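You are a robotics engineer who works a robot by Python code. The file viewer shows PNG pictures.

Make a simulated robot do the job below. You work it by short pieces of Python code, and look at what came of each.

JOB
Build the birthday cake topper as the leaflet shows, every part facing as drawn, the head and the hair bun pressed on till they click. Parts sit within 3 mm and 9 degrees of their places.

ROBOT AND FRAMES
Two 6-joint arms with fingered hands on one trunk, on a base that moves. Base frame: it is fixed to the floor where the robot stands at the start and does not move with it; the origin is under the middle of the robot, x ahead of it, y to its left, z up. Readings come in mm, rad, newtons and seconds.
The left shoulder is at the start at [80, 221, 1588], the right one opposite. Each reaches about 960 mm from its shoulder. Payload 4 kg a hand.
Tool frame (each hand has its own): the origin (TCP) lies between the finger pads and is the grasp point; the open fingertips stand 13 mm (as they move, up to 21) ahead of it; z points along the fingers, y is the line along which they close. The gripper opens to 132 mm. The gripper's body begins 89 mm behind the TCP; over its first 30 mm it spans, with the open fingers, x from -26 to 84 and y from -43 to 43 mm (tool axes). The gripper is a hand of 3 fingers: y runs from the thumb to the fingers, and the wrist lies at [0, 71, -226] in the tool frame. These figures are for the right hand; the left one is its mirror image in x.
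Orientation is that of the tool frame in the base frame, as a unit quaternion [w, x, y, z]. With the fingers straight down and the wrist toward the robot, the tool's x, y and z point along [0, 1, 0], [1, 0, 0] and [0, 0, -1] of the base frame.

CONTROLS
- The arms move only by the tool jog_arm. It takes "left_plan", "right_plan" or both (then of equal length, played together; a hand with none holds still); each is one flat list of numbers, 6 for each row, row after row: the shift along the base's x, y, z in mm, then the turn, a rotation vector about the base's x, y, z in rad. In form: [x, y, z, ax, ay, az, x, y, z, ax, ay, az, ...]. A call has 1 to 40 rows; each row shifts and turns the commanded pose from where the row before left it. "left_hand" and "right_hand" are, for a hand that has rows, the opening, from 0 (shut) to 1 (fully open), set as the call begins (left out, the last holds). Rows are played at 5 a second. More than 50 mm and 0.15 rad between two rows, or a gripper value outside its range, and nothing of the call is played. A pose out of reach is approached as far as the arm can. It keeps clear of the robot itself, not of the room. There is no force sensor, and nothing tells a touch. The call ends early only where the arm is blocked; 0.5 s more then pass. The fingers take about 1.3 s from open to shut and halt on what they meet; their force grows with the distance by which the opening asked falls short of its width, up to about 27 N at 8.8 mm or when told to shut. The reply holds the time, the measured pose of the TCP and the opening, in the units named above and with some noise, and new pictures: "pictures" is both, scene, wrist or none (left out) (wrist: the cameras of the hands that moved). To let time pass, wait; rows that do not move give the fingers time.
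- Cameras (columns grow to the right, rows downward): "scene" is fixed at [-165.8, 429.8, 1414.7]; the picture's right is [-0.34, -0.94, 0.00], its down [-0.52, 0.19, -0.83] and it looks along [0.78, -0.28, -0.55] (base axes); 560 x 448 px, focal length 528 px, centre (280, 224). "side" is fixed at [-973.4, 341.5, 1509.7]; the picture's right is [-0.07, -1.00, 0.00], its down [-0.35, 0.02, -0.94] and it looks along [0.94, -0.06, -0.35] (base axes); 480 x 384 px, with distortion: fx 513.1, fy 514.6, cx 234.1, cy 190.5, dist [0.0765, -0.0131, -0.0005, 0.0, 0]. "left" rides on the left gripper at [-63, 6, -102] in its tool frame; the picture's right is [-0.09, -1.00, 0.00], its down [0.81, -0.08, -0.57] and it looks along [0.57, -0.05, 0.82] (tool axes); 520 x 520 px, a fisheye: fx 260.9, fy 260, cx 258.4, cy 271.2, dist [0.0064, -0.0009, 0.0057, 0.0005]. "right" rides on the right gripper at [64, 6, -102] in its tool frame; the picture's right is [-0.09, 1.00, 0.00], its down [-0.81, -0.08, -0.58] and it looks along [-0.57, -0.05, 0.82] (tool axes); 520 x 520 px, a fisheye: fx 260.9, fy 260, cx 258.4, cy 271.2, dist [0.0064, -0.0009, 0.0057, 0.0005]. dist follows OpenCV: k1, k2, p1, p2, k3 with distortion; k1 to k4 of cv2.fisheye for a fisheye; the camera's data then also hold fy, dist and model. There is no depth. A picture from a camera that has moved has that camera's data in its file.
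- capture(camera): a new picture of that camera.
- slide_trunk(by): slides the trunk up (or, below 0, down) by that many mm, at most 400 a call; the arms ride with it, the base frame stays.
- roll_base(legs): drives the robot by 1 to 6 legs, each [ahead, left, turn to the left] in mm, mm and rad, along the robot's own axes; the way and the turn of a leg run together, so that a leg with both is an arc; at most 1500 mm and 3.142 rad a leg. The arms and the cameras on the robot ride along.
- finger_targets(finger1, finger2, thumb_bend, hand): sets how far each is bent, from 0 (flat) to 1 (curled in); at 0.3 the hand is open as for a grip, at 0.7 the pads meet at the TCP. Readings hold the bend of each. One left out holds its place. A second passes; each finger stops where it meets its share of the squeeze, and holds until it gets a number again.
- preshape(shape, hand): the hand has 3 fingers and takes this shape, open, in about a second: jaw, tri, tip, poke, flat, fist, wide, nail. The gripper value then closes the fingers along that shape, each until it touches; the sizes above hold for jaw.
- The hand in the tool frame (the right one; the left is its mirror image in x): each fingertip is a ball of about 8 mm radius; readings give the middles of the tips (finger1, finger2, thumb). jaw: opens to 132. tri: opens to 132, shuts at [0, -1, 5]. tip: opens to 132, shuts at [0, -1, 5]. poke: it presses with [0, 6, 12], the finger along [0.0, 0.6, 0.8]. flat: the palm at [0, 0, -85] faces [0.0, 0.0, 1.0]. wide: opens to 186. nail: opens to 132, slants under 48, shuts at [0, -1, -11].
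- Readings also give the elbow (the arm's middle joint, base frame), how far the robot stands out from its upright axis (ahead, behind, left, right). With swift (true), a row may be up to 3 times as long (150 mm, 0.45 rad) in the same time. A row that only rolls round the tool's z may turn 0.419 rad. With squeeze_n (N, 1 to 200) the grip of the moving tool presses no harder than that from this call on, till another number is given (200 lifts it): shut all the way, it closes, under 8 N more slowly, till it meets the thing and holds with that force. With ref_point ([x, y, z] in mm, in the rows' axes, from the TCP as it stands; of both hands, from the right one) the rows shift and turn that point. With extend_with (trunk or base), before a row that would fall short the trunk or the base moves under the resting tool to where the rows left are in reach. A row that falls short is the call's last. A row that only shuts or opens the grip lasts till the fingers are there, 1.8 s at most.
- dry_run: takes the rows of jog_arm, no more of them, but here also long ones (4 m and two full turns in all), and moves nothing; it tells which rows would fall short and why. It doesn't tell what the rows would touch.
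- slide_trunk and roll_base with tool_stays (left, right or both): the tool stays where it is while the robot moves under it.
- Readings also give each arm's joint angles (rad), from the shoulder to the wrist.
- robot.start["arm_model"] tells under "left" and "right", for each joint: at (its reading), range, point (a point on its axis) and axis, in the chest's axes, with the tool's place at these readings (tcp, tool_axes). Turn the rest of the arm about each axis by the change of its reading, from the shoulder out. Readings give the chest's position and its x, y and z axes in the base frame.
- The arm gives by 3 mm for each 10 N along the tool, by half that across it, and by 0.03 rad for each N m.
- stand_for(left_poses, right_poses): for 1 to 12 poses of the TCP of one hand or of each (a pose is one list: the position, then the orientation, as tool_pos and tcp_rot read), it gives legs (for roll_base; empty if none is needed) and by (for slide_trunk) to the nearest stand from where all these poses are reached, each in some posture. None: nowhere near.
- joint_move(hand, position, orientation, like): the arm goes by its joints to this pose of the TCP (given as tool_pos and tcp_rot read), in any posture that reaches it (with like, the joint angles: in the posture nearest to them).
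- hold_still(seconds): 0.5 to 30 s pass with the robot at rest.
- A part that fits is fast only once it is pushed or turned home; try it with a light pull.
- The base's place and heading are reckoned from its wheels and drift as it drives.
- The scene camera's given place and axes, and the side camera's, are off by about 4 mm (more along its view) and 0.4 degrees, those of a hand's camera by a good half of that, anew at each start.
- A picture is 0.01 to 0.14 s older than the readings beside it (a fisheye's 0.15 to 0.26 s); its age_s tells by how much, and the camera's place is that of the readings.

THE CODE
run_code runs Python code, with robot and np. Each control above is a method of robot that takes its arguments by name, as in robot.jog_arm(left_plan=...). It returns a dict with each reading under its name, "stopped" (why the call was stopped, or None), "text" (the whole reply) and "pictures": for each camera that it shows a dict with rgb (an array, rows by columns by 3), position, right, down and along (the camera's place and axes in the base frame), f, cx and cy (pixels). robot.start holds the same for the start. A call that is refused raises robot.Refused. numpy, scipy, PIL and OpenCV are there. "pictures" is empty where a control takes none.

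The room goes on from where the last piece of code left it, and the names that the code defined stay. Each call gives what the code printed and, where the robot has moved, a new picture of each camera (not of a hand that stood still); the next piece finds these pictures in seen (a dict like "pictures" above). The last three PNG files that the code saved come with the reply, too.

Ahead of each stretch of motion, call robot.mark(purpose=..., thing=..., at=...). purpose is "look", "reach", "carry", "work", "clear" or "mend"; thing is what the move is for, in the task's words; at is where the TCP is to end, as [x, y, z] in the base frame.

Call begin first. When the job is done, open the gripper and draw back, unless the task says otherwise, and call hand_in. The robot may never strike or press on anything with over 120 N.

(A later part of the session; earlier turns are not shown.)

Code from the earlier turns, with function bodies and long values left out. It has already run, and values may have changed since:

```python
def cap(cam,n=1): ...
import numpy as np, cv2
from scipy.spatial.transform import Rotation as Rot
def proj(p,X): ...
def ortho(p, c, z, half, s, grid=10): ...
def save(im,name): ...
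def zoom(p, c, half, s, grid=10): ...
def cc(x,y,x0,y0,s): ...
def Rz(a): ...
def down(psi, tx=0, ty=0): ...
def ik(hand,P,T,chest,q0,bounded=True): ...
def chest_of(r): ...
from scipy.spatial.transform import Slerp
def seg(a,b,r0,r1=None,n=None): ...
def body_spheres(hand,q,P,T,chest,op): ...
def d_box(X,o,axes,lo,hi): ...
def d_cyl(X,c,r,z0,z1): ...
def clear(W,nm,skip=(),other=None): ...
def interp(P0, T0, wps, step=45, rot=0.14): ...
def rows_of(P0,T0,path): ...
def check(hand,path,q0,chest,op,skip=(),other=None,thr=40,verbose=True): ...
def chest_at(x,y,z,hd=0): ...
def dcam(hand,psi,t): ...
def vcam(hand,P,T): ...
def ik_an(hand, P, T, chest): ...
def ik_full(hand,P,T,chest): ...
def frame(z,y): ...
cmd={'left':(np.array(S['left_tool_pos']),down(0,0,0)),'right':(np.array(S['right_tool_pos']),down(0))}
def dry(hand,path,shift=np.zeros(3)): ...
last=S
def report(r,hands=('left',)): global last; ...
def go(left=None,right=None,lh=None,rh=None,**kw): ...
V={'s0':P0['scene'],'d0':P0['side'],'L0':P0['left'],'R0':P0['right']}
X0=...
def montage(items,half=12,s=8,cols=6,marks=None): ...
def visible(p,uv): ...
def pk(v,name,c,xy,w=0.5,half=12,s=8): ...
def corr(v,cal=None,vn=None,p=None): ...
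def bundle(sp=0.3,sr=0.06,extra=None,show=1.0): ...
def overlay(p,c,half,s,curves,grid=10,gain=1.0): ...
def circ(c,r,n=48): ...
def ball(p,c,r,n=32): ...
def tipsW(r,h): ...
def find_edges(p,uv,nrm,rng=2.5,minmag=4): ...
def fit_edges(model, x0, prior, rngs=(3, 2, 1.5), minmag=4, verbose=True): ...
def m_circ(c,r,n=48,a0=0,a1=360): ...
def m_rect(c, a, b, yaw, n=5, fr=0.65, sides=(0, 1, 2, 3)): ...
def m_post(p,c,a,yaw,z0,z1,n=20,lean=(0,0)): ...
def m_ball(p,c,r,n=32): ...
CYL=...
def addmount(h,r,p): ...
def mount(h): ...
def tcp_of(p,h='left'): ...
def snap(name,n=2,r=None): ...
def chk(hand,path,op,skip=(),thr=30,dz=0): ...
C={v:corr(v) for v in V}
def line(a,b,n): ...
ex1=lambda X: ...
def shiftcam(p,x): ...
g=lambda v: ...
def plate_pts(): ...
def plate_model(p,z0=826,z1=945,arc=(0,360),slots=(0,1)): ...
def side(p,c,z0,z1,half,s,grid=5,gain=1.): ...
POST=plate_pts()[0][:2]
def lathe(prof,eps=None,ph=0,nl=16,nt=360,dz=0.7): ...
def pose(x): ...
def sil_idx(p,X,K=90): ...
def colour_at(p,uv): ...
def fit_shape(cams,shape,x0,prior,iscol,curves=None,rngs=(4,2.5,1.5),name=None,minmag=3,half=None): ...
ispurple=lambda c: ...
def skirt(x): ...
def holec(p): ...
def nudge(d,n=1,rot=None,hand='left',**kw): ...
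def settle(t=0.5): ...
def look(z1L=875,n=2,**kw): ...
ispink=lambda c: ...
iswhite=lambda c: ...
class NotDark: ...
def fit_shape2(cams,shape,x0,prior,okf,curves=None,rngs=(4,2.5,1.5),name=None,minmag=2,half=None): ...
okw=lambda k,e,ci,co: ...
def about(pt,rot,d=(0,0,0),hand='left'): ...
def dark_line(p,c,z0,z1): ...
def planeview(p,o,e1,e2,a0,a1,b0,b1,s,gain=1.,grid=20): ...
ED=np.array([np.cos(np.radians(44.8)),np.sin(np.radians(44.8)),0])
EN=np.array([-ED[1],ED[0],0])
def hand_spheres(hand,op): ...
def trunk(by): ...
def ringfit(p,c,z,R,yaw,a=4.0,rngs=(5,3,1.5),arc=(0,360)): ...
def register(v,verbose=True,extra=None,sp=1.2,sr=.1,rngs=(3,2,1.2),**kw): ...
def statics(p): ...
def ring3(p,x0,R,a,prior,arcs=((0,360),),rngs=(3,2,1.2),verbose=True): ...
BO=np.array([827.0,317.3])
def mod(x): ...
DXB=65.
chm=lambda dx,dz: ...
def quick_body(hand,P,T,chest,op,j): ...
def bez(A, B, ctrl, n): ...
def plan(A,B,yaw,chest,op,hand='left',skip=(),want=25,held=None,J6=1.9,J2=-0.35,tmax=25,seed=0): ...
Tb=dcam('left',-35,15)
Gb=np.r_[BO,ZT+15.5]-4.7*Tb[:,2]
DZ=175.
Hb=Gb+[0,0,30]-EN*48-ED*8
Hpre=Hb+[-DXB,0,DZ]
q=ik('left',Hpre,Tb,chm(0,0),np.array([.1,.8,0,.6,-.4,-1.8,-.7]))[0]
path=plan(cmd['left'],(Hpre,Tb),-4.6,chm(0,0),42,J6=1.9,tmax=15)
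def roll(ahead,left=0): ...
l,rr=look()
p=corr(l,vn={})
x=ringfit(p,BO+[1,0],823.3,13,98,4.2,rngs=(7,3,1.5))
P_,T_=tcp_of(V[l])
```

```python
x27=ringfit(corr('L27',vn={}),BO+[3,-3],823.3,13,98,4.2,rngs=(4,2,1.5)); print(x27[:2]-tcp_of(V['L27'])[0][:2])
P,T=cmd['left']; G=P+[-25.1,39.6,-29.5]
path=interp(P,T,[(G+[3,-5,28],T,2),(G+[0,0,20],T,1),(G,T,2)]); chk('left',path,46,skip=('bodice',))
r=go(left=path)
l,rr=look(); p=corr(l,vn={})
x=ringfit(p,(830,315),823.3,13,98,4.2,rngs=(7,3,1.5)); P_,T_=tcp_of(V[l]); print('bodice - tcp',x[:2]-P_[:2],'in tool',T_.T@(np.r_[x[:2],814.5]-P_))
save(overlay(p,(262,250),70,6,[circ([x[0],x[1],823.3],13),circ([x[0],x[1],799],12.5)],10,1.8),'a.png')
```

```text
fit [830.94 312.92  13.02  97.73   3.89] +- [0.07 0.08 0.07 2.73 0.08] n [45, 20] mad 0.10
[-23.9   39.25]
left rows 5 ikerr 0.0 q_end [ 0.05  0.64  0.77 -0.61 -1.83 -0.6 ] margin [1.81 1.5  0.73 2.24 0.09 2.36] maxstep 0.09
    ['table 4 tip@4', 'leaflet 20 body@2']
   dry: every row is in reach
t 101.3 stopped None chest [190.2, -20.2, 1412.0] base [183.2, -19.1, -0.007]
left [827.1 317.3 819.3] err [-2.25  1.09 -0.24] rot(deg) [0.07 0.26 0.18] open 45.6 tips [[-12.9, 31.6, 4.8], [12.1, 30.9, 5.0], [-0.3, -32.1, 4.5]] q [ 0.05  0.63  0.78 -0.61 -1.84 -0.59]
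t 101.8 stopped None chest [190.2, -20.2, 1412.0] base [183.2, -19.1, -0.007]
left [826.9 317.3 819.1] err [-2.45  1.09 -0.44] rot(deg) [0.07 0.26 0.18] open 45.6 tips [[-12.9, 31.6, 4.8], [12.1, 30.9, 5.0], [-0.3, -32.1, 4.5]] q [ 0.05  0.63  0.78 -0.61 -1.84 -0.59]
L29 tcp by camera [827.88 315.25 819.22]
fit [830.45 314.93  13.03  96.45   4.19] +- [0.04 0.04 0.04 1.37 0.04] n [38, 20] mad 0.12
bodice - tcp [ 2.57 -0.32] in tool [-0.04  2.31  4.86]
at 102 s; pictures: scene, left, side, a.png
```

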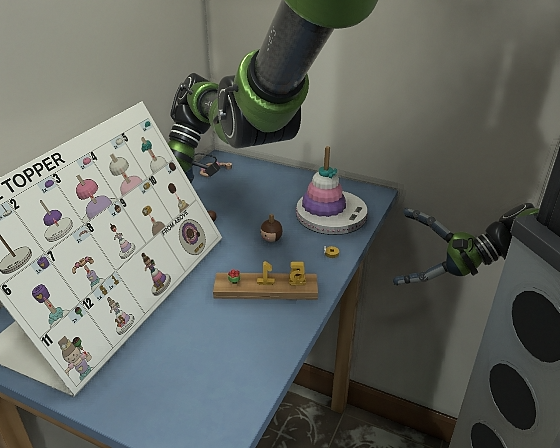

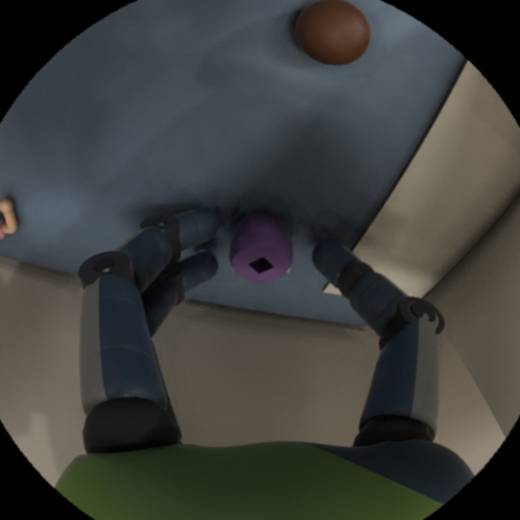

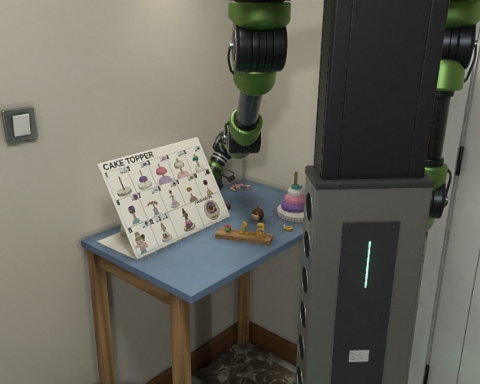

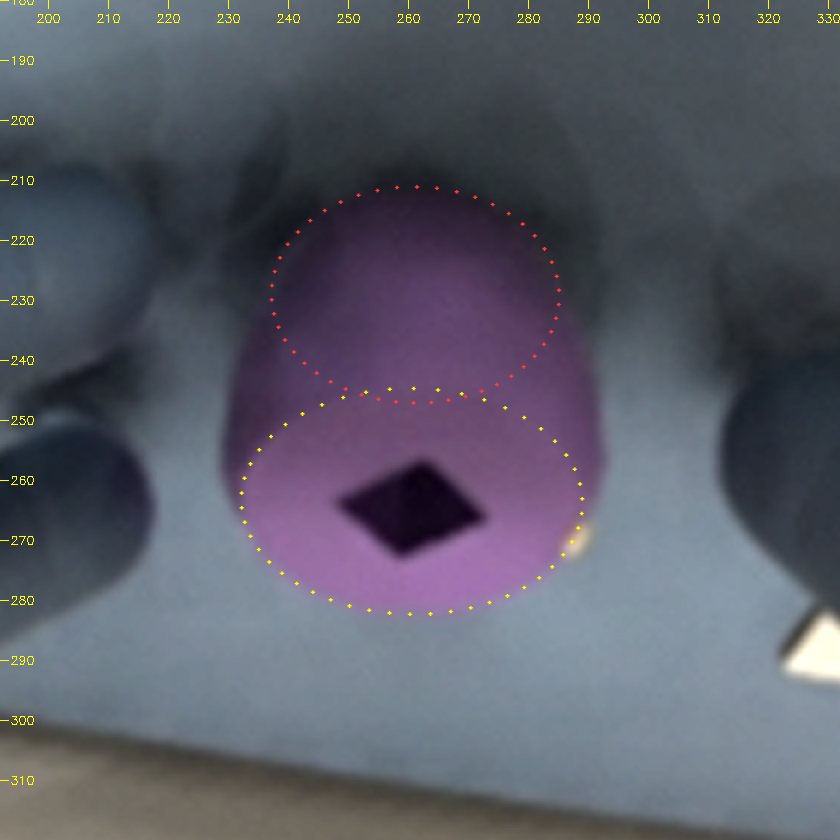

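```python
r=go(left=[cmd['left']],lh=0,squeeze_n=10)
robot.mark(purpose='carry',thing='purple bodice with heart',at=[POST[0],POST[1],926])
P,T=cmd['left']
r=go(left=interp(P,T,[(P+[0,0,10],T,1),(P+[0,0,26]-EN*18-ED*4,T,1),(P+[0,0,30]-EN*48-ED*10,T,1)]))
r=trunk(DZ)
l,rr=look(); del CYL['bodice']
p=corr(l,vn={}); P_,T_=tcp_of(V[l])
def bod(x): return pose(x)(lathe([(x[6],0),(x[7],x[8]),(x[9],24.0)],nt=180))
def bodhole(p): return lambda x:[(p,*(lambda X,Tn:(pose(x)(X),Tn))(*m_rect([0,0,24],4.2,4.2,x[5],6,.65)))]
okb=lambda k,e,ci,co:(ci[:,2]>ci[:,1]*1.2)&(ci[:,0]>ci[:,1]*1.1)&(co.max(1)>75)&~((co[:,2]>co[:,1]*1.2)&(co[:,0]>co[:,1]*1.1))
xB=fit_shape2([p],bod,[P_[0]+2,P_[1],P_[2]-20.2,0,0,97,12.5,14.3,15,13],[3,3,1,3,3,10,.5,.5,2,.1],okb,bodhole(p),name='a.png',rngs=(5,3,2,1.5))
print('bottom - tcp',xB[:3]-P_)
```

```text
t 103.5 stopped None chest [190.3, -20.2, 1412.0] base [183.2, -19.1, -0.007]
left [826.8 317.3 819. ] err [-2.55  1.09 -0.54] rot(deg) [0.07 0.26 0.18] open 25.2 tips [[-12.1, 20.6, 5.5], [12.4, 22.6, 5.9], [0.4, -17.6, 3.5]] q [ 0.05  0.63  0.78 -0.61 -1.84 -0.59]
t 105.5 stopped None chest [190.3, -20.3, 1412.0] base [183.2, -19.1, -0.007]
left [854.3 276.3 849.6] err [-1.77  1.2   0.06] rot(deg) [0.13 0.42 0.1 ] open 24.2 tips [[-12.1, 20.6, 5.5], [11.8, 21.2, 4.7], [0.4, -17.6, 3.5]] q [-0.01  0.72  0.7  -0.58 -1.89 -0.55]
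t 108.2 stopped None chest [190.3, -18.9, 1586.6] base [183.2, -19.1, -0.007]
left [ 855.6  275.5 1023.4] err [-0.47  0.4  -1.14] rot(deg) [0.07 0.26 0.18] open 24.1 tips [[-11.6, 20.0, 4.1], [12.3, 20.4, 4.5], [0.2, -19.0, 4.5]] q [-0.01  0.72  0.7  -0.58 -1.89 -0.55]
right [ 601.8 -135.   925.5] err [-0.2 -0.4 -0.1] rot(deg) [ 0.03  0.21 -0.22] open 132.0 tips [[12.6, 73.9, 4.8], [-11.4, 74.4, 5.3], [-0.1, -74.9, 3.6]] q [ 0.37 -0.2   1.23  0.97 -1.42 -1.15]
t 108.7 stopped None chest [189.9, -18.9, 1586.6] base [183.2, -19.1, -0.007]
left [ 854.9  275.4 1022. ] err [-1.17  0.3  -2.54] rot(deg) [0.07 0.26 0.18] open 24.1 tips [[-11.6, 20.0, 4.1], [12.3, 20.4, 4.5], [0.2, -19.0, 4.5]] q [-0.01  0.72  0.71 -0.58 -1.89 -0.55]
L30 tcp by camera [ 855.58  274.72 1022.95]
fit [ 858.64  274.94 1003.32    0.43   -0.74   95.74   12.66   15.18   12.09   13.06] 
 +- [0.34 0.5  0.45 0.36 0.37 1.16 0.21 0.11 0.51 0.09] n [56] [24] mad 0.10
bottom - tcp [  3.05   0.23 -19.63]
at 109 s; pictures: scene, right, left, side, a.png
```

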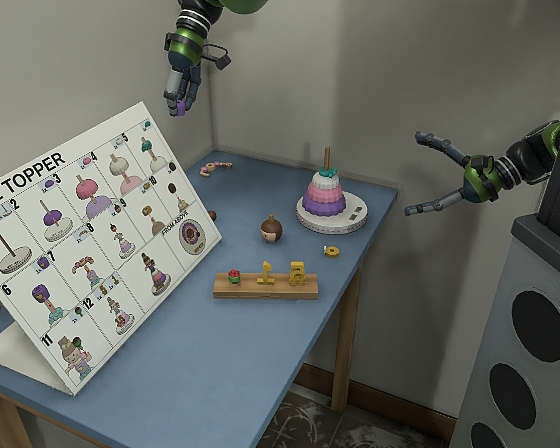

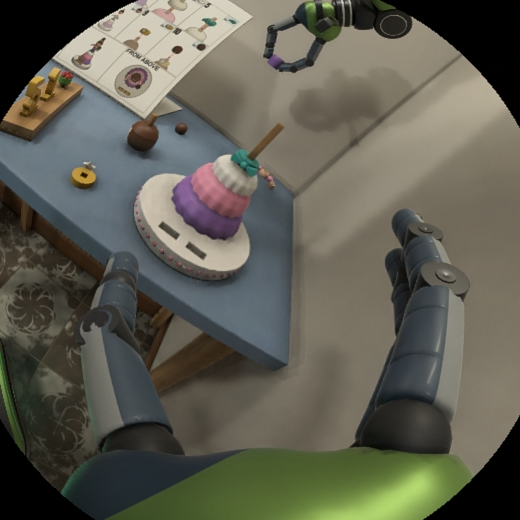

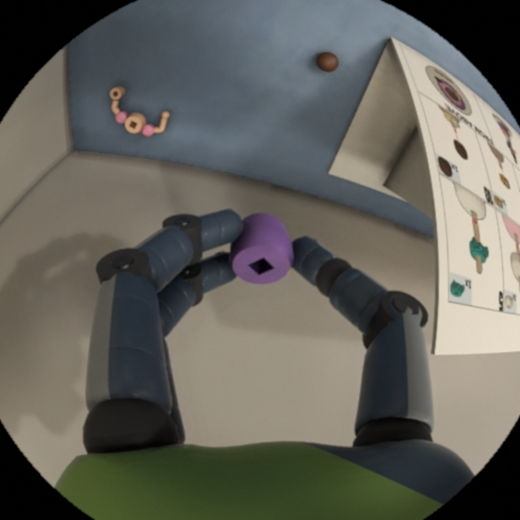

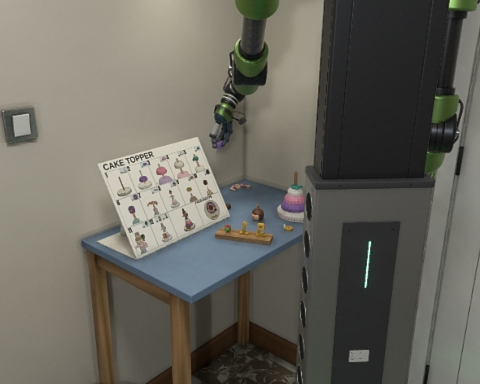

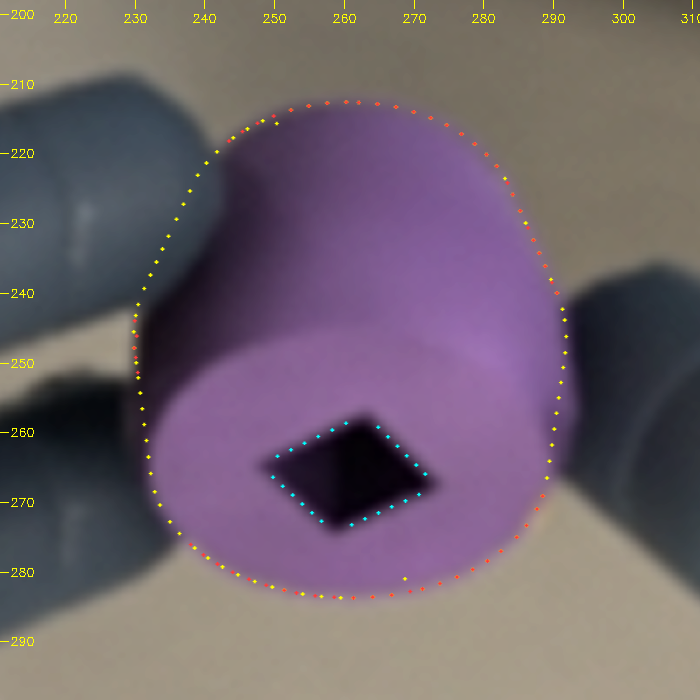

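```python
Tp=Rz(127.4)@Tb; H=np.r_[POST+[2.0,-2.3]+[2.5,-1.0],980.0]
held=np.array([np.r_[Tb.T@[3,0,-7],19]])
ch=chest_of(last); chm=lambda dx,dz:(ch[0]+[3.5+dx,0,-3+dz],ch[1])
path=plan(cmd['left'],(H+[0,0,16],Tp),127.4,chm(0,0),24,held=held,J6=1.8,tmax=25)
path+=interp(H+[0,0,16],Tp,[(H+[0,0,5],Tp),(H,Tp)])
chk('left',path,24,thr=50)
```

```text
plan cost 709 ctrl [ 17.  -6. -30.   1. -14.   8.  -3.   6.   7.   2.   3.  13.] rows 24 ends [[45.64, 1.79, 700.67], [14.0, 1.51, 632.18]]
left rows 26 ikerr 0.0 q_end [-0.23  0.37  1.16  0.74 -1.55  1.93] margin [1.63 1.44 0.61 2.12 0.11 1.04] maxstep 0.18
    ['post 15 tip@25']
   dry: every row is in reach
at 109 s; pictures: scene, side
```

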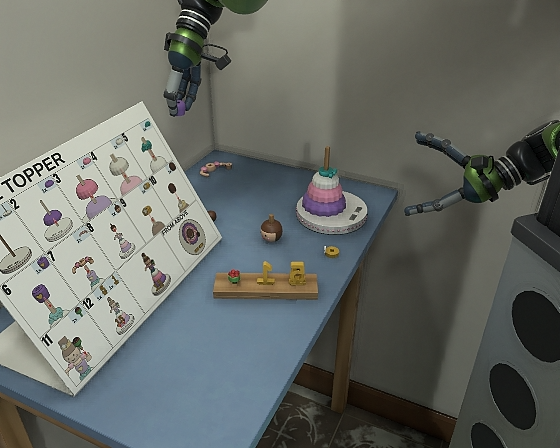

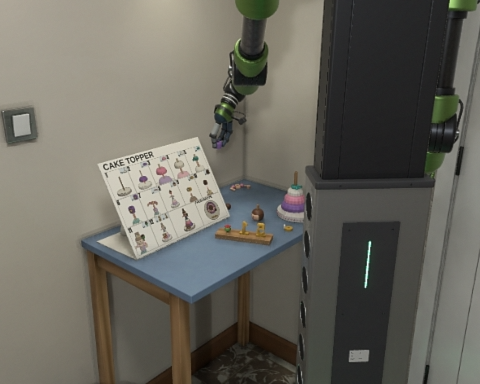

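```python
r=go(left=path)
DR=np.array([-2.5,1.0,0.5])
l,rr=look(); register(l,sp=2.5,z1=0,rngs=(5,3,2,1.2)); register(rr,sp=2,z0=912)
save(side(C[rr],POST,935,995,40,12,gain=1.3),'b.png'); save(np.clip(zoom(V[l],(262,180),130,4,20)*1.2,0,255).astype(np.uint8),'c.png')
x0=[POST[0],POST[1],960.3,0,0,43.4,12.6,14.6,16,13]
xB=fit_shape2([C[l],C[rr]],bod,x0,[3,3,3,3,3,10,.5,.3,1,.1],okb,bodhole(C[l]),name='a.png',rngs=(6,3,2,1.5))
print('offset',xB[:2]-POST)
```

```text
t 114.5 stopped None chest [190.6, -20.4, 1585.8] base [183.2, -19.1, -0.007]
left [709.5   7.6 979.4] err [-1.98  1.63 -0.6 ] rot(deg) [-0.25 -0.17  0.06] open 22.9 tips [[-12.2, 19.5, 5.1], [12.1, 21.3, 5.4], [0.8, -17.3, 3.2]] q [-0.23  0.36  1.18  0.74 -1.55  1.93]
t 115.0 stopped None chest [190.7, -20.5, 1585.8] base [183.2, -19.1, -0.007]
left [709.2   6.9 980.3] err [-2.28  0.93  0.3 ] rot(deg) [-0.25 -0.17  0.06] open 22.9 tips [[-12.2, 19.5, 5.1], [12.1, 21.3, 5.4], [0.8, -17.3, 3.2]] q [-0.23  0.36  1.18  0.74 -1.55  1.93]
L31 tcp by camera [710.39   6.16 980.24]
L31 fit [-1.77 -0.4  -0.73 -0.04 -0.05  0.18] +- [0.44 0.53 0.28 0.09 0.1  0.1 ] n [86, 19, 20] mad 0.08
R31 fit [-0.25  0.04  1.15 -0.   -0.07  0.15] +- [0.35 0.36 0.44 0.06 0.07 0.09] n [73, 20, 20, 40] mad 0.08
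fit [705.48   9.44 961.26  -0.19   0.29  43.1   12.27  14.78  15.5   13.48] 
 +- [0.21 0.11 0.07 0.28 0.4  1.24 0.12 0.11 0.8  0.1 ] n [19, 40] [24] mad 0.11
offset [-1.5   0.17]
at 115 s; pictures: scene, left, side, b.png, c.png, a.png
```

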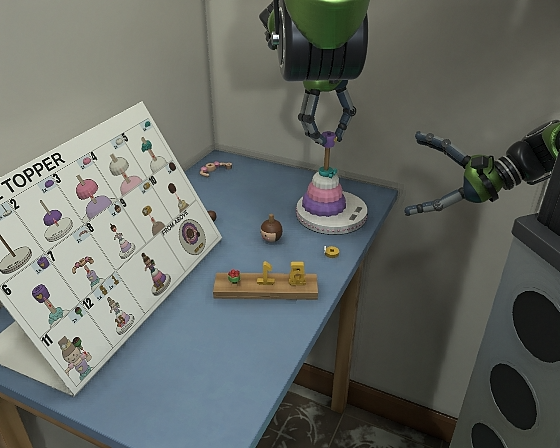

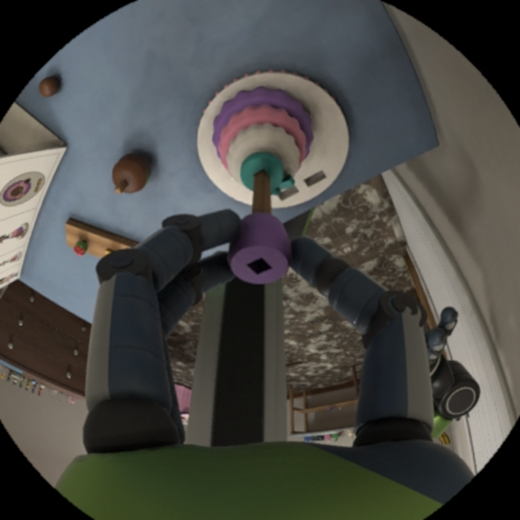

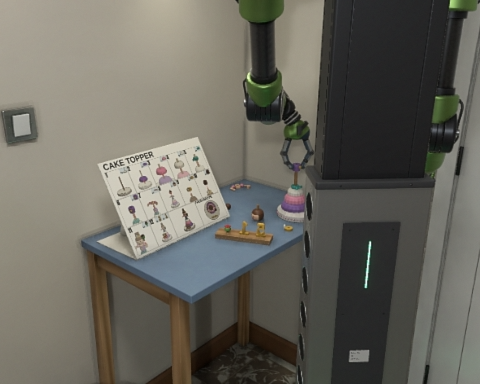

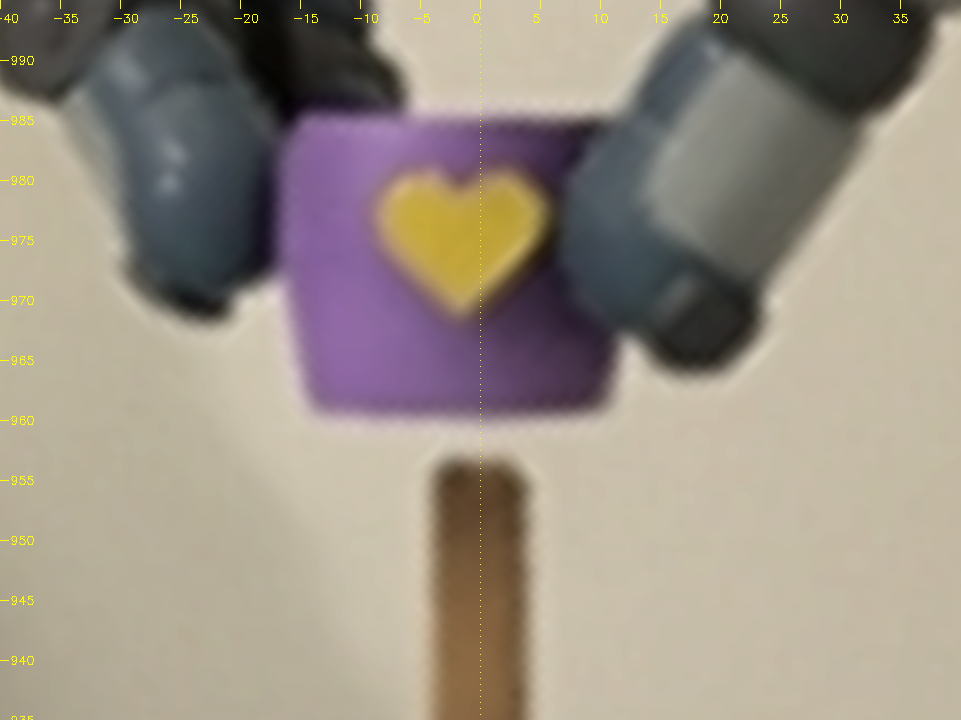

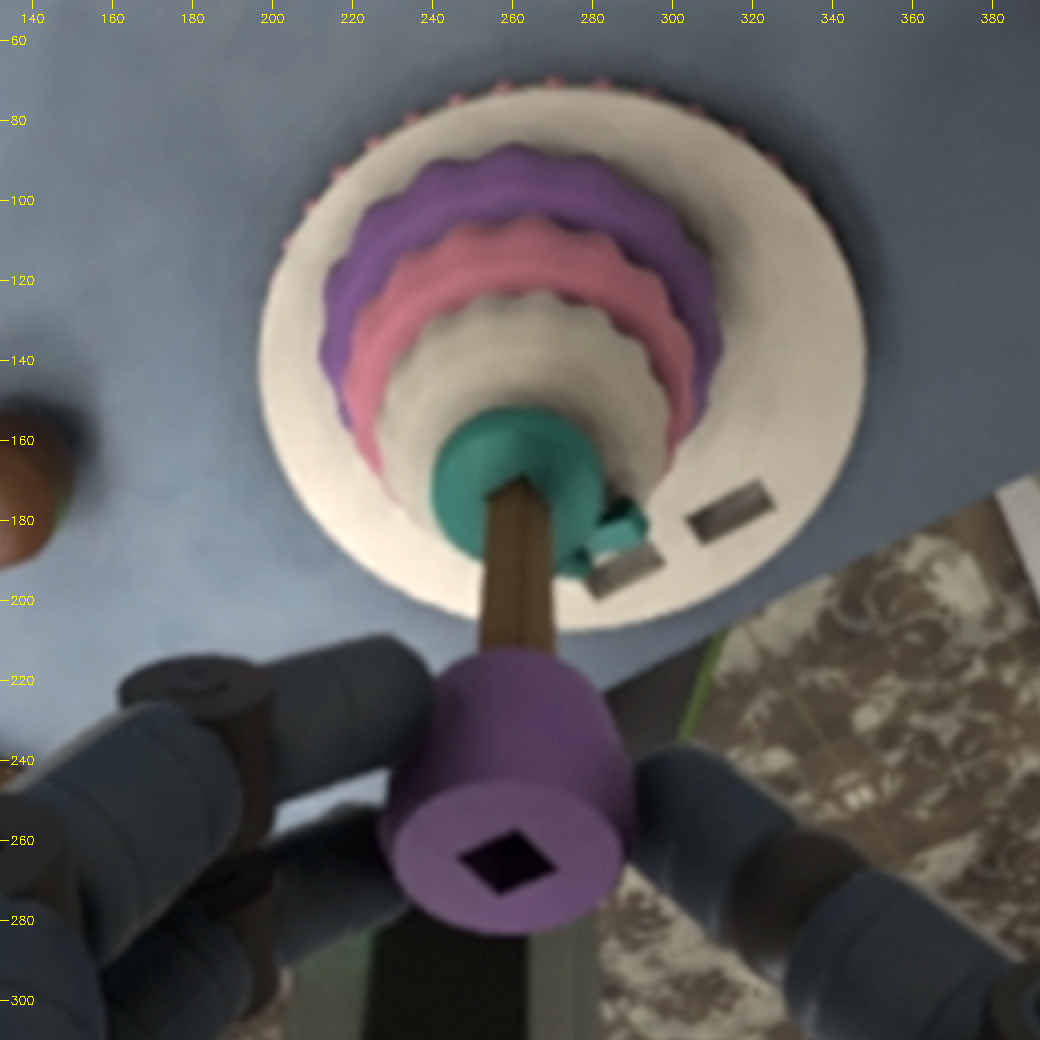

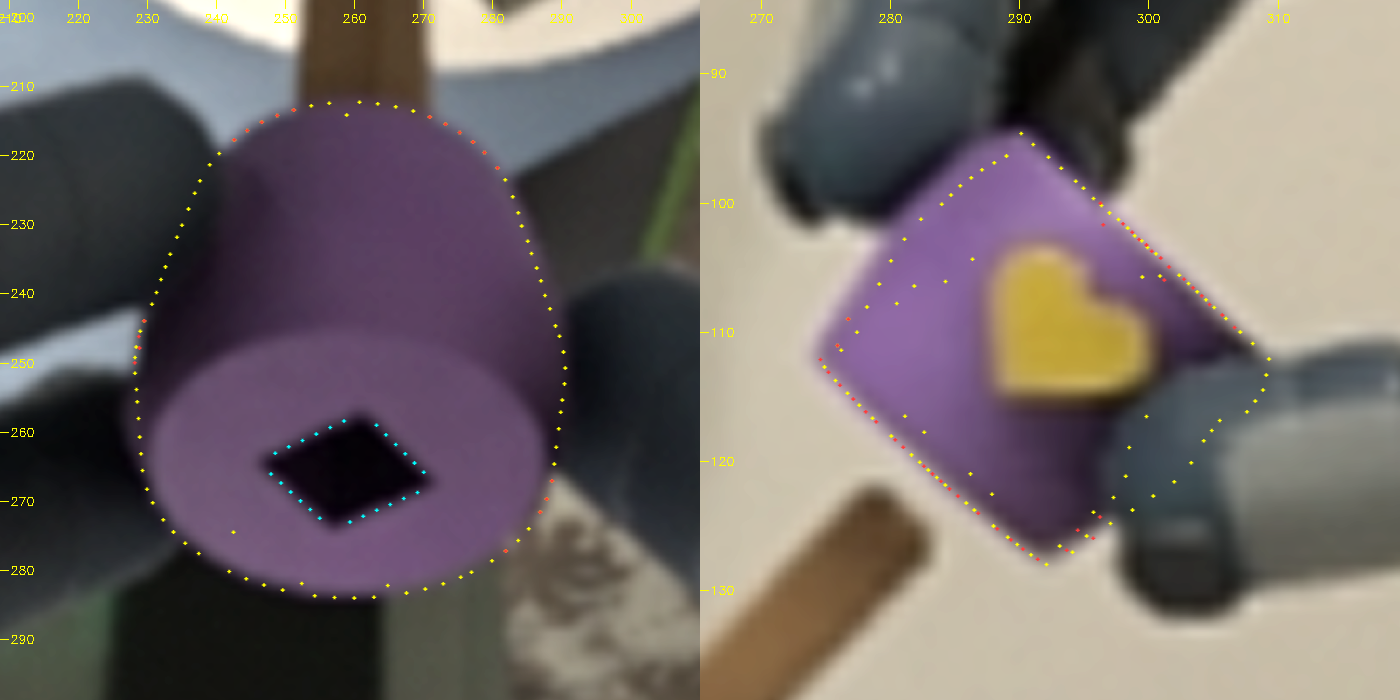

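```python
def lathe(prof,eps=None,ph=0,nl=16,nt=360,step=0.3):
    prof=np.array(prof,float); out=[]; th=np.arange(nt)*2*np.pi/nt
    eps=np.zeros(len(prof)) if eps is None else eps
    for i in range(len(prof)-1):
        t=np.linspace(0,1,NSEG)[:,None]; rz=prof[i]+(prof[i+1]-prof[i])*t; e=eps[i]+(eps[i+1]-eps[i])*t
        rr=rz[:,:1]+e*np.cos(nl*(th-np.radians(ph)))[None]
        out.append(np.stack([rr*np.cos(th),rr*np.sin(th),np.repeat(rz[:,1:],nt,1)],-1).reshape(-1,3))
    return np.vstack(out)
NSEG=45
def bod(x): return pose(x)(lathe([(x[6],0),(x[7],x[8]),(x[7]-.1,20),(x[9],24.0)],nt=360))
register(l,sp=2.5,z0=915,z1=942,rngs=(5,3,2,1.2))
x0=[POST[0]-2,POST[1],961.2,0,0,43.4,12.5,14.8,14,13.1]
xB=fit_shape2([C[l],C[rr]],bod,x0,[3,3,3,3,3,10,.5,.3,1,.1],okb,bodhole(C[l]),name='a.png',rngs=(3,2,1.5))
print('offset',xB[:2]-POST)
```

```text
L31 fit [-2.15 -0.08 -0.58 -0.1  -0.13  0.21] +- [0.61 0.15 0.39 0.04 0.14 0.09] n [86, 19, 20, 40] mad 0.08
fit [704.79   9.64 961.18  -0.09   0.92  43.11  12.46  14.73  12.95  13.27] 
 +- [0.16 0.11 0.07 0.29 0.32 1.33 0.09 0.09 1.34 0.17] n [20, 52] [24] mad 0.12
offset [-2.19  0.37]
at 115 s; pictures: a.png
```

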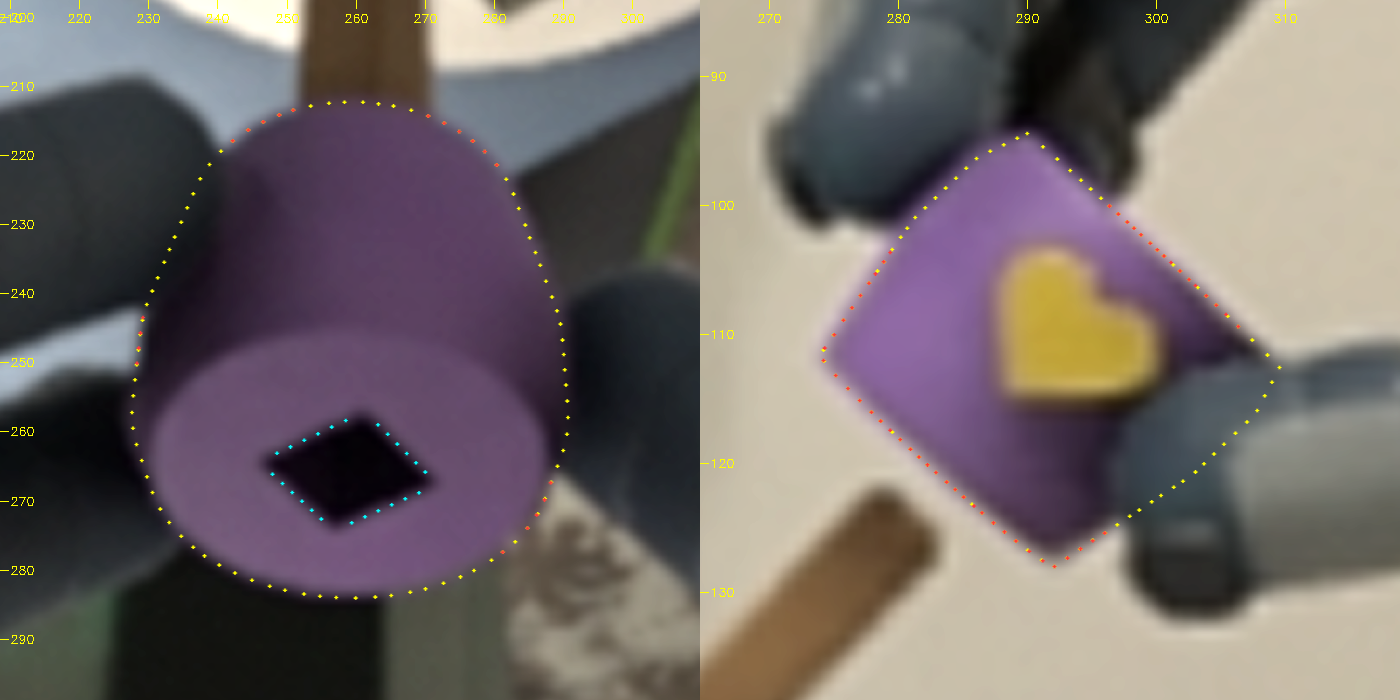

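```python
r=nudge([2.0,-0.35,-4.0])
l,rr=look(); register(l,sp=2.5,z0=915,z1=938); register(rr,sp=2,z0=912)
x0=xB.copy(); x0[:3]+=[2,-.35,-4]
xB2=fit_shape2([C[l],C[rr]],bod,x0,[3,3,3,2,2,10,.1,.1,.3,.1],okb,bodhole(C[l]),rngs=(3,2,1.5))
print('offset',xB2[:2]-POST); save(side(C[rr],POST,935,995,40,12,gain=1.3),'b.png')
```

```text
t 115.7 stopped None chest [190.8, -20.5, 1585.8] base [183.2, -19.1, -0.007]
left [711.7   7.1 975.1] err [-1.78  1.48 -0.9 ] rot(deg) [-0.25 -0.17  0.06] open 23.5 tips [[-12.2, 19.5, 5.1], [11.6, 20.0, 5.1], [0.8, -17.3, 3.2]] q [-0.23  0.37  1.15  0.74 -1.54  1.92]
t 116.2 stopped None chest [190.5, -20.5, 1585.8] base [183.2, -19.1, -0.007]
left [711.6   7.1 975.1] err [-1.88  1.48 -0.9 ] rot(deg) [-0.25 -0.17  0.06] open 23.5 tips [[-12.2, 19.5, 5.1], [11.6, 20.0, 5.1], [0.8, -17.3, 3.2]] q [-0.23  0.37  1.15  0.74 -1.54  1.92]
L32 tcp by camera [711.65   5.97 976.8 ]
L32 fit [-1.24 -0.63 -1.03 -0.02 -0.14  0.27] +- [0.65 0.15 0.42 0.04 0.15 0.09] n [86, 18, 20, 40] mad 0.11
R32 fit [ 0.16 -0.05  1.01  0.   -0.07  0.19] +- [0.35 0.37 0.44 0.06 0.07 0.09] n [75, 20, 20, 40] mad 0.08
fit [706.84   8.85 957.38   0.14   1.8   42.48  12.39  14.73  12.92  13.31] 
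 +- [0.1  0.09 0.07 0.25 0.3  1.26 0.07 0.06 0.29 0.09] n [22, 46] [24] mad 0.13
offset [-0.13 -0.42]
at 116 s; pictures: scene, left, side, b.png
```

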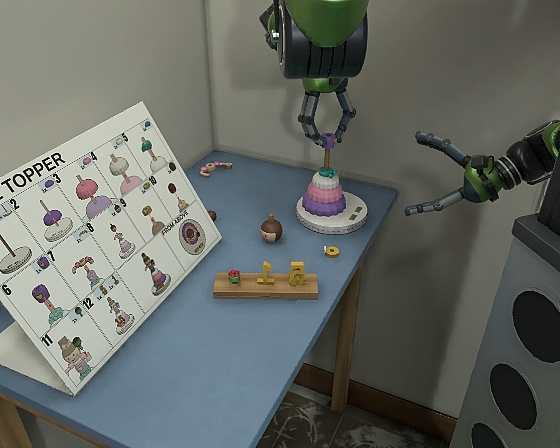

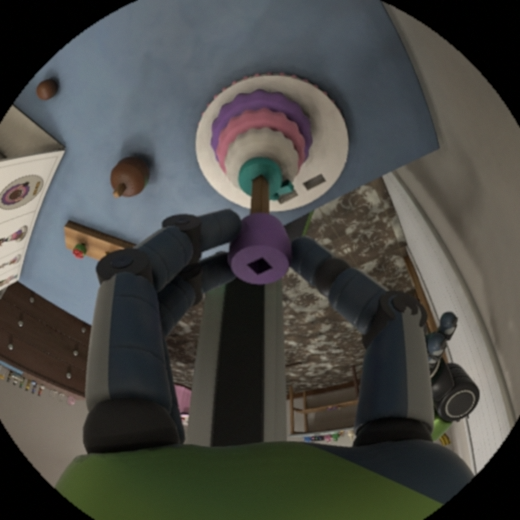

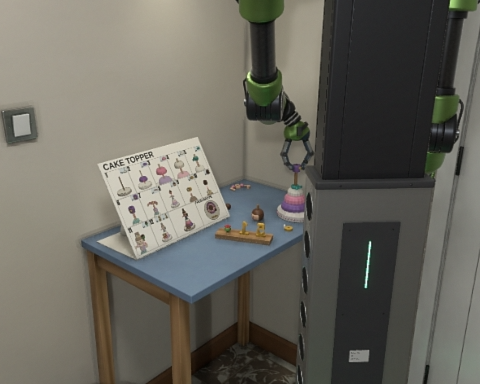

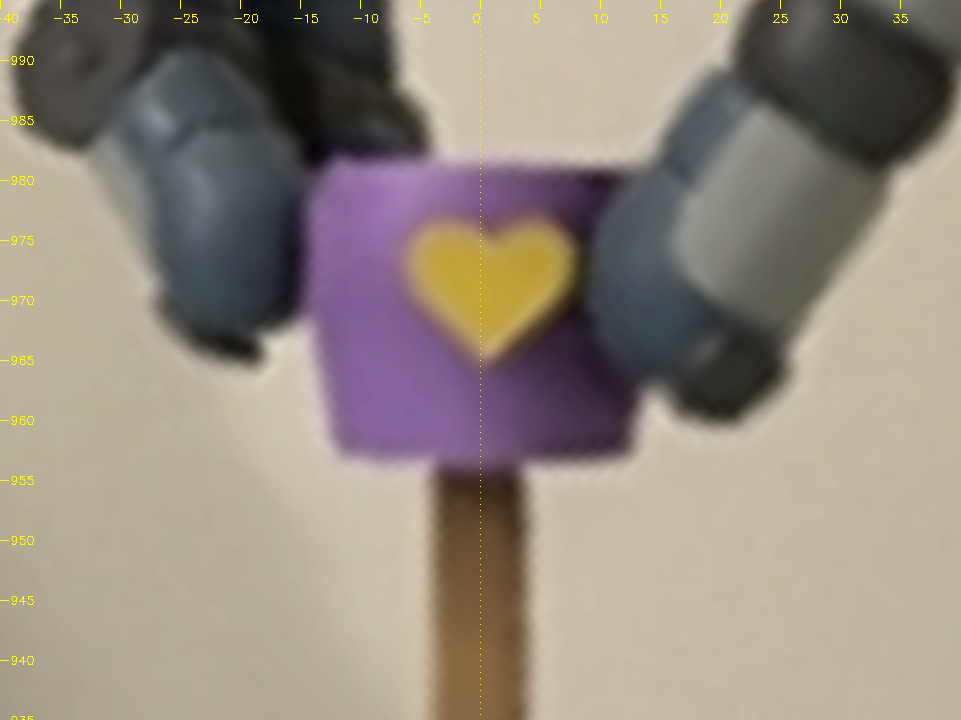

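```python
P,T=cmd['left']; P1,T1=about(P+[-2,2.3,-19.6],[0,-1.0,0.6],[0,0.4,-0.6])
r=go(left=interp(P,T,[(P1,T1,1),(P1+[0,0,-9],T1,3)]))
l,rr=look(); register(l,sp=2.5,z0=912,z1=928); register(rr,sp=2,z0=912,z1=938)
x0=xB2.copy(); x0[:3]+=[0,.4,-9.6]
xB3=fit_shape2([C[l],C[rr]],bod,x0,[3,3,3,2,2,10,.1,.1,.3,.1],okb,bodhole(C[l]),rngs=(3,2,1.5))
print('offset',xB3[:2]-POST); save(side(C[rr],POST,925,985,40,12,gain=1.3),'b.png')
```

```text
t 117.4 stopped None chest [190.5, -20.6, 1585.8] base [183.2, -19.1, -0.007]
left [711.9   7.2 966.3] err [-1.26  1.16 -0.13] rot(deg) [-0.03  0.02  0.13] open 23.5 tips [[-12.2, 19.5, 5.1], [11.6, 20.0, 5.1], [0.8, -17.3, 3.2]] q [-0.23  0.36  1.15  0.74 -1.51  1.9 ]
t 117.9 stopped None chest [190.3, -20.6, 1585.8] base [183.2, -19.1, -0.007]
left [712.    7.2 966.2] err [-1.16  1.16 -0.23] rot(deg) [-0.03  0.02  0.13] open 23.5 tips [[-12.2, 19.5, 5.1], [11.6, 20.0, 5.1], [0.8, -17.3, 3.2]] q [-0.23  0.36  1.14  0.74 -1.51  1.9 ]
L33 tcp by camera [710.94   8.81 965.62]
L33 fit [-2.07  2.1   0.79 -0.94 -0.47  0.59] +- [0.79 0.3  0.52 0.07 0.19 0.1 ] n [83, 13, 20, 7] mad 0.13
R33 fit [-0.07 -0.01  0.93  0.02 -0.09  0.19] +- [0.35 0.37 0.45 0.06 0.07 0.09] n [73, 20, 20, 40] mad 0.08
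fit [707.66  10.94 947.87   0.44   1.45  40.3   12.39  14.76  12.87  13.31] 
 +- [0.13 0.14 0.06 0.53 0.45 2.55 0.08 0.1  0.3  0.1 ] n [5, 46] [11] mad 0.14
offset [0.68 1.67]
at 118 s; pictures: scene, left, side, b.png
```

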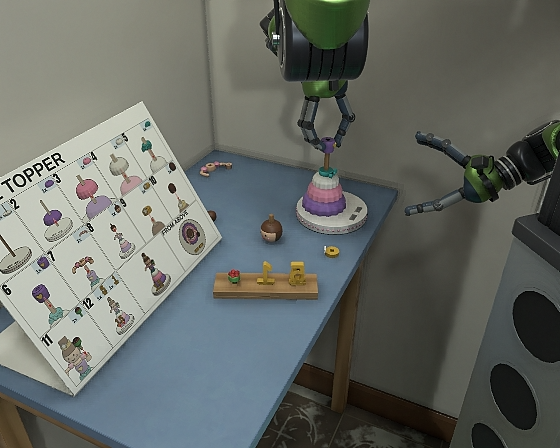

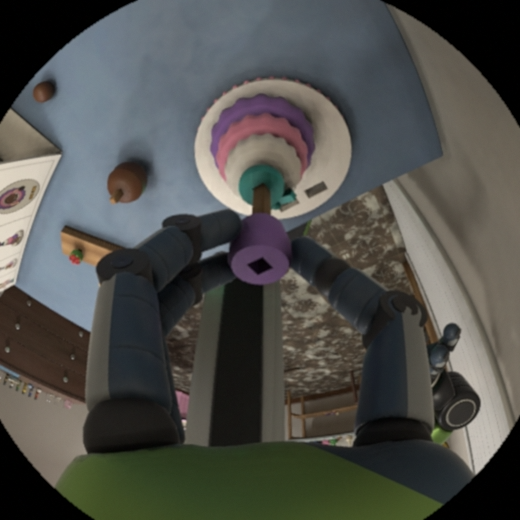

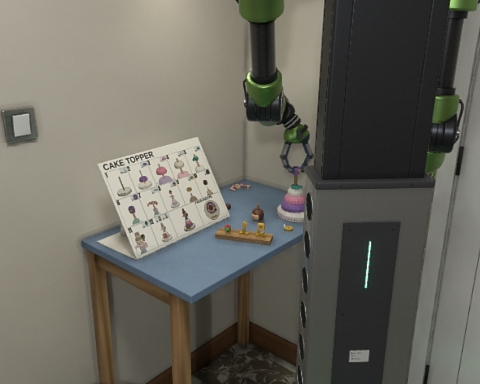

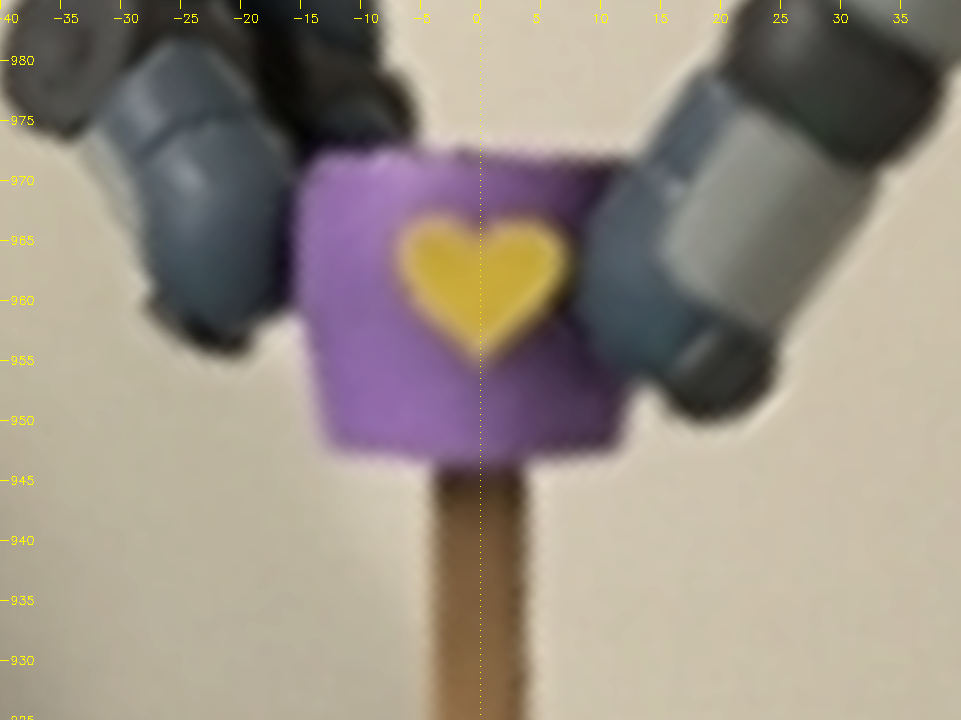

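```python
P,T=cmd['left']
r=go(left=interp(P,T,[(P+[0,0,-34],T,4),(P+[0,0,-41.6],T,2)]))
robot.mark(purpose='clear',thing='purple bodice with heart',at=cmd['left'][0].tolist())
r=go(left=[cmd['left']],lh=42/132)
V['Rx']=cap('right',2); register('Rx',z0=940,sp=2); save(side(C['Rx'],POST,880,970,45,9,gain=1.3),'b.png')
CYL['bodiceP']=(tuple(POST),15,905,930)
AR=np.array([985.8,192.9]); RO=np.array([3.3,-3.3,0])    # readings minus model, far side
Ta=down(-158); Ga=np.r_[AR,813.5]+5*Ta[:,1]
ch=chest_of(last); DZ=280.
Ha=Ga+[0,0,30]-ED*14; Hpre=Ha+[0,0,DZ]
q=ik('left',Hpre,Ta,chm(0,0),np.array([0,.9,0,.6,-.4,-1,-2.3]))[0]
for dz in (0,-DZ): check('left',[(Hpre+[0,0,dz],Ta)],q,chm(0,dz),40,thr=60)
check('left',interp(Ha,Ta,[(Ga+[0,0,18],Ta),(Ga,Ta)]),q,chm(0,-DZ),40,skip=('arms',),thr=60)
c0,T0=cmd['left']; up=(c0+[0,0,56],T0)
path=interp(c0,T0,[up])+plan(up,(Hpre,Ta),-250.4,chm(0,0),42,J6=1.8,tmax=30,want=40)
chk('left',path,42,thr=50)
```

```text
t 119.5 stopped None chest [190.6, -20.5, 1585.8] base [183.2, -19.1, -0.007]
left [711.7   6.7 925.6] err [-1.46  0.66  0.77] rot(deg) [-0.03  0.02  0.13] open 23.9 tips [[-11.7, 20.4, 3.6], [11.6, 20.0, 5.1], [0.8, -17.3, 3.2]] q [-0.23  0.39  0.96  0.75 -1.4   1.8 ]
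t 120.7 stopped None chest [190.6, -20.5, 1585.8] base [183.2, -19.1, -0.007]
left [711.8   6.8 925.9] err [-1.36  0.76  1.07] rot(deg) [-0.03 -0.09  0.13] open 43.3 tips [[-12.0, 28.9, 4.7], [11.4, 28.9, 4.1], [-0.3, -29.8, 3.7]] q [-0.23  0.39  0.96  0.75 -1.4   1.8 ]
Rx fit [ 0.06 -0.16  1.06  0.02 -0.05  0.2 ] +- [0.36 0.38 0.43 0.06 0.06 0.09] n [74, 20, 20, 40] mad 0.10
left rows 1 ikerr 0.0 q_end [-0.06  0.79  0.9  -0.33 -1.07 -2.62] margin [1.8  1.37 0.86 2.53 0.94 0.38] maxstep 0.00
    ['wallB 20 finger@0']
left rows 1 ikerr 0.0 q_end [-0.06  0.79  0.9  -0.33 -1.07 -2.62] margin [1.8  1.37 0.86 2.53 0.94 0.38] maxstep 0.00
    ['arms 15 tip@0', 'wallB 20 finger@0', 'table 31 tip@0']
left rows 2 ikerr 0.0 q_end [-0.05  0.84  0.71 -0.35 -0.93 -2.59] margin [1.82 1.32 0.67 2.52 1.02 0.39] maxstep 0.12
    ['table 1 tip@1', 'wallB 6 finger@0']
plan cost 1124 ctrl [ 43.  19.  18.   6.  -7.  17. -42. -38. -51. -23. -12.  53.] rows 40 ends [[22.25, 1.47, 636.98], [19.86, 0.96, 678.99]]
left rows 42 ikerr 0.0 q_end [-0.06  0.79  0.9  -0.33 -1.07 -2.62] margin [1.64 1.37 0.86 2.12 0.1  0.38] maxstep 0.31
    ['post 13 tip@0', 'bodiceP 13 tip@0', 'wallB 20 finger@41', 'sashP 32 tip@0', 'white 41 tip@0']
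Traceback (most recent call last):
  File "code77", line 17, in <module>
    chk('left',path,42,thr=50)
    ~~~^^^^^^^^^^^^^^^^^^^^^^^
  File "code23", line 25, in chk
    print('   dry:',dry(hand,path))
                    ~~~^^^^^^^^^^^
  File "code14", line 4, in dry
    return robot.dry_run(**{hand+'_plan':rows_of(*cmd[hand],path)})['text'].split('\n')[0]
           ~~~~~~~~~~~~~^^^^^^^^^^^^^^^^^^^^^^^^^^^^^^^^^^^^^^^^^^^
Refused: plan must be a list of 6 to 240 entries
at 121 s; pictures: scene, left, side, b.png
```

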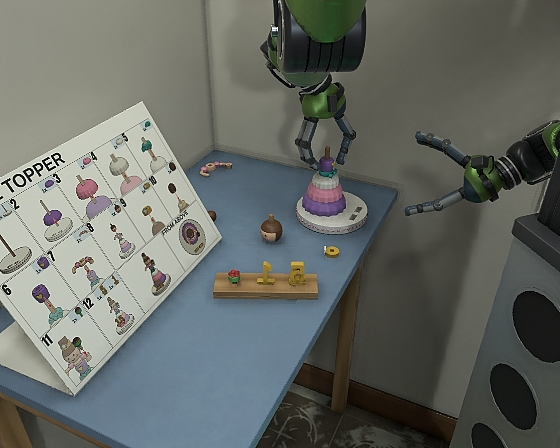

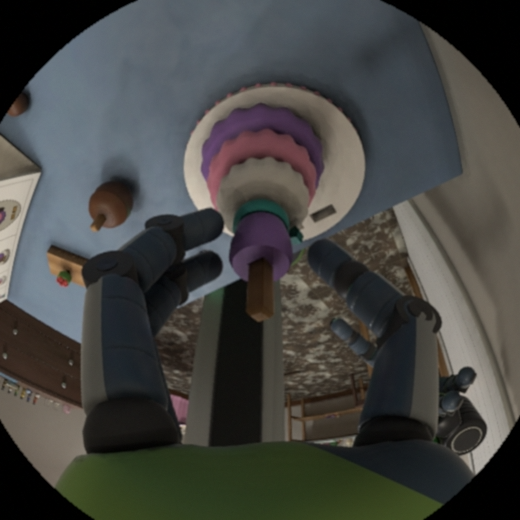

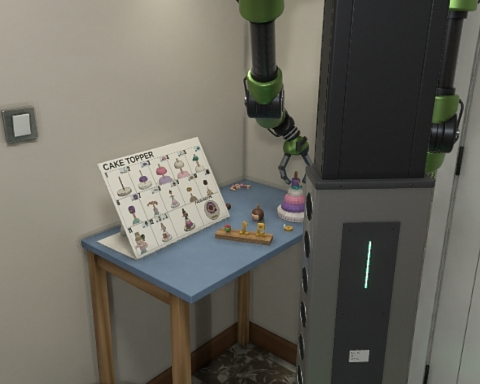

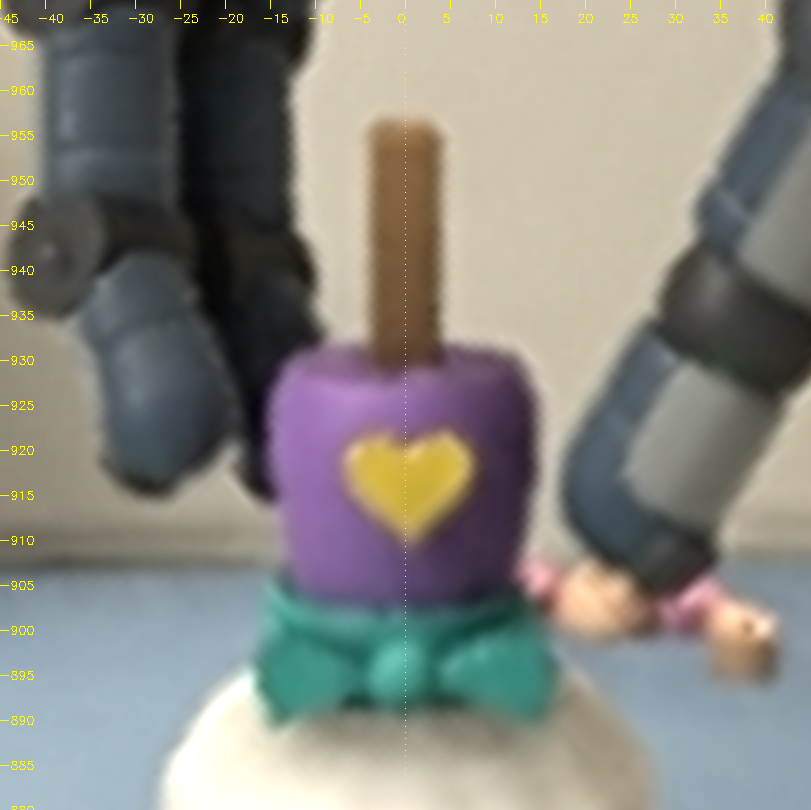

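```python
def resample(A,path,step=45,rot=0.143):
    dense=interp(*A,path,step=4,rot=0.012); pts=[A]+dense
    d=np.r_[0,np.cumsum([max(np.linalg.norm(b[0]-a[0])/step,Rot.from_matrix(b[1]@a[1].T).magnitude()/rot) for a,b in zip(pts,pts[1:])])]
    n=int(np.ceil(d[-1])); sl=Slerp(d,Rot.from_matrix([p[1] for p in pts])); Ps=np.array([p[0] for p in pts])
    return [(np.array([np.interp(s,d,Ps[:,k]) for k in range(3)]),sl(min(s,d[-1])).as_matrix()) for s in np.linspace(0,d[-1],n+1)[1:]]
path2=path[:2]+resample(path[1],path[2:]); print(len(path2))
path2=[(P+RO*min(1,i/15),T) for i,(P,T) in enumerate(path2)]
OFF=RO*0.7; chk('left',path2,42,thr=60)
print([np.round(P).tolist() for P,T in path2[::4]],[round(np.degrees(np.arccos(-T[2,2]))) for P,T in path2[::4]])
```

```text
34
left rows 34 ikerr 0.0 q_end [-0.07  0.81  0.87 -0.33 -1.05 -2.61] margin [1.64 1.36 0.83 2.12 0.1  0.39] maxstep 0.16
    ['bodiceP 14 tip@0', 'post 16 tip@0', 'wallB 20 finger@33', 'sashP 32 tip@0', 'white 41 tip@0', 'wallR 56 cam@6']
   dry: every row is in reach
[[713.0, 6.0, 953.0], [789.0, 46.0, 1012.0], [835.0, 70.0, 1023.0], [856.0, 83.0, 1028.0], [875.0, 97.0, 1038.0], [895.0, 113.0, 1054.0], [917.0, 132.0, 1073.0], [942.0, 152.0, 1094.0], [968.0, 172.0, 1117.0]] [14, 7, 12, 21, 24, 23, 18, 11, 2]
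at 121 s; pictures: scene, side
```

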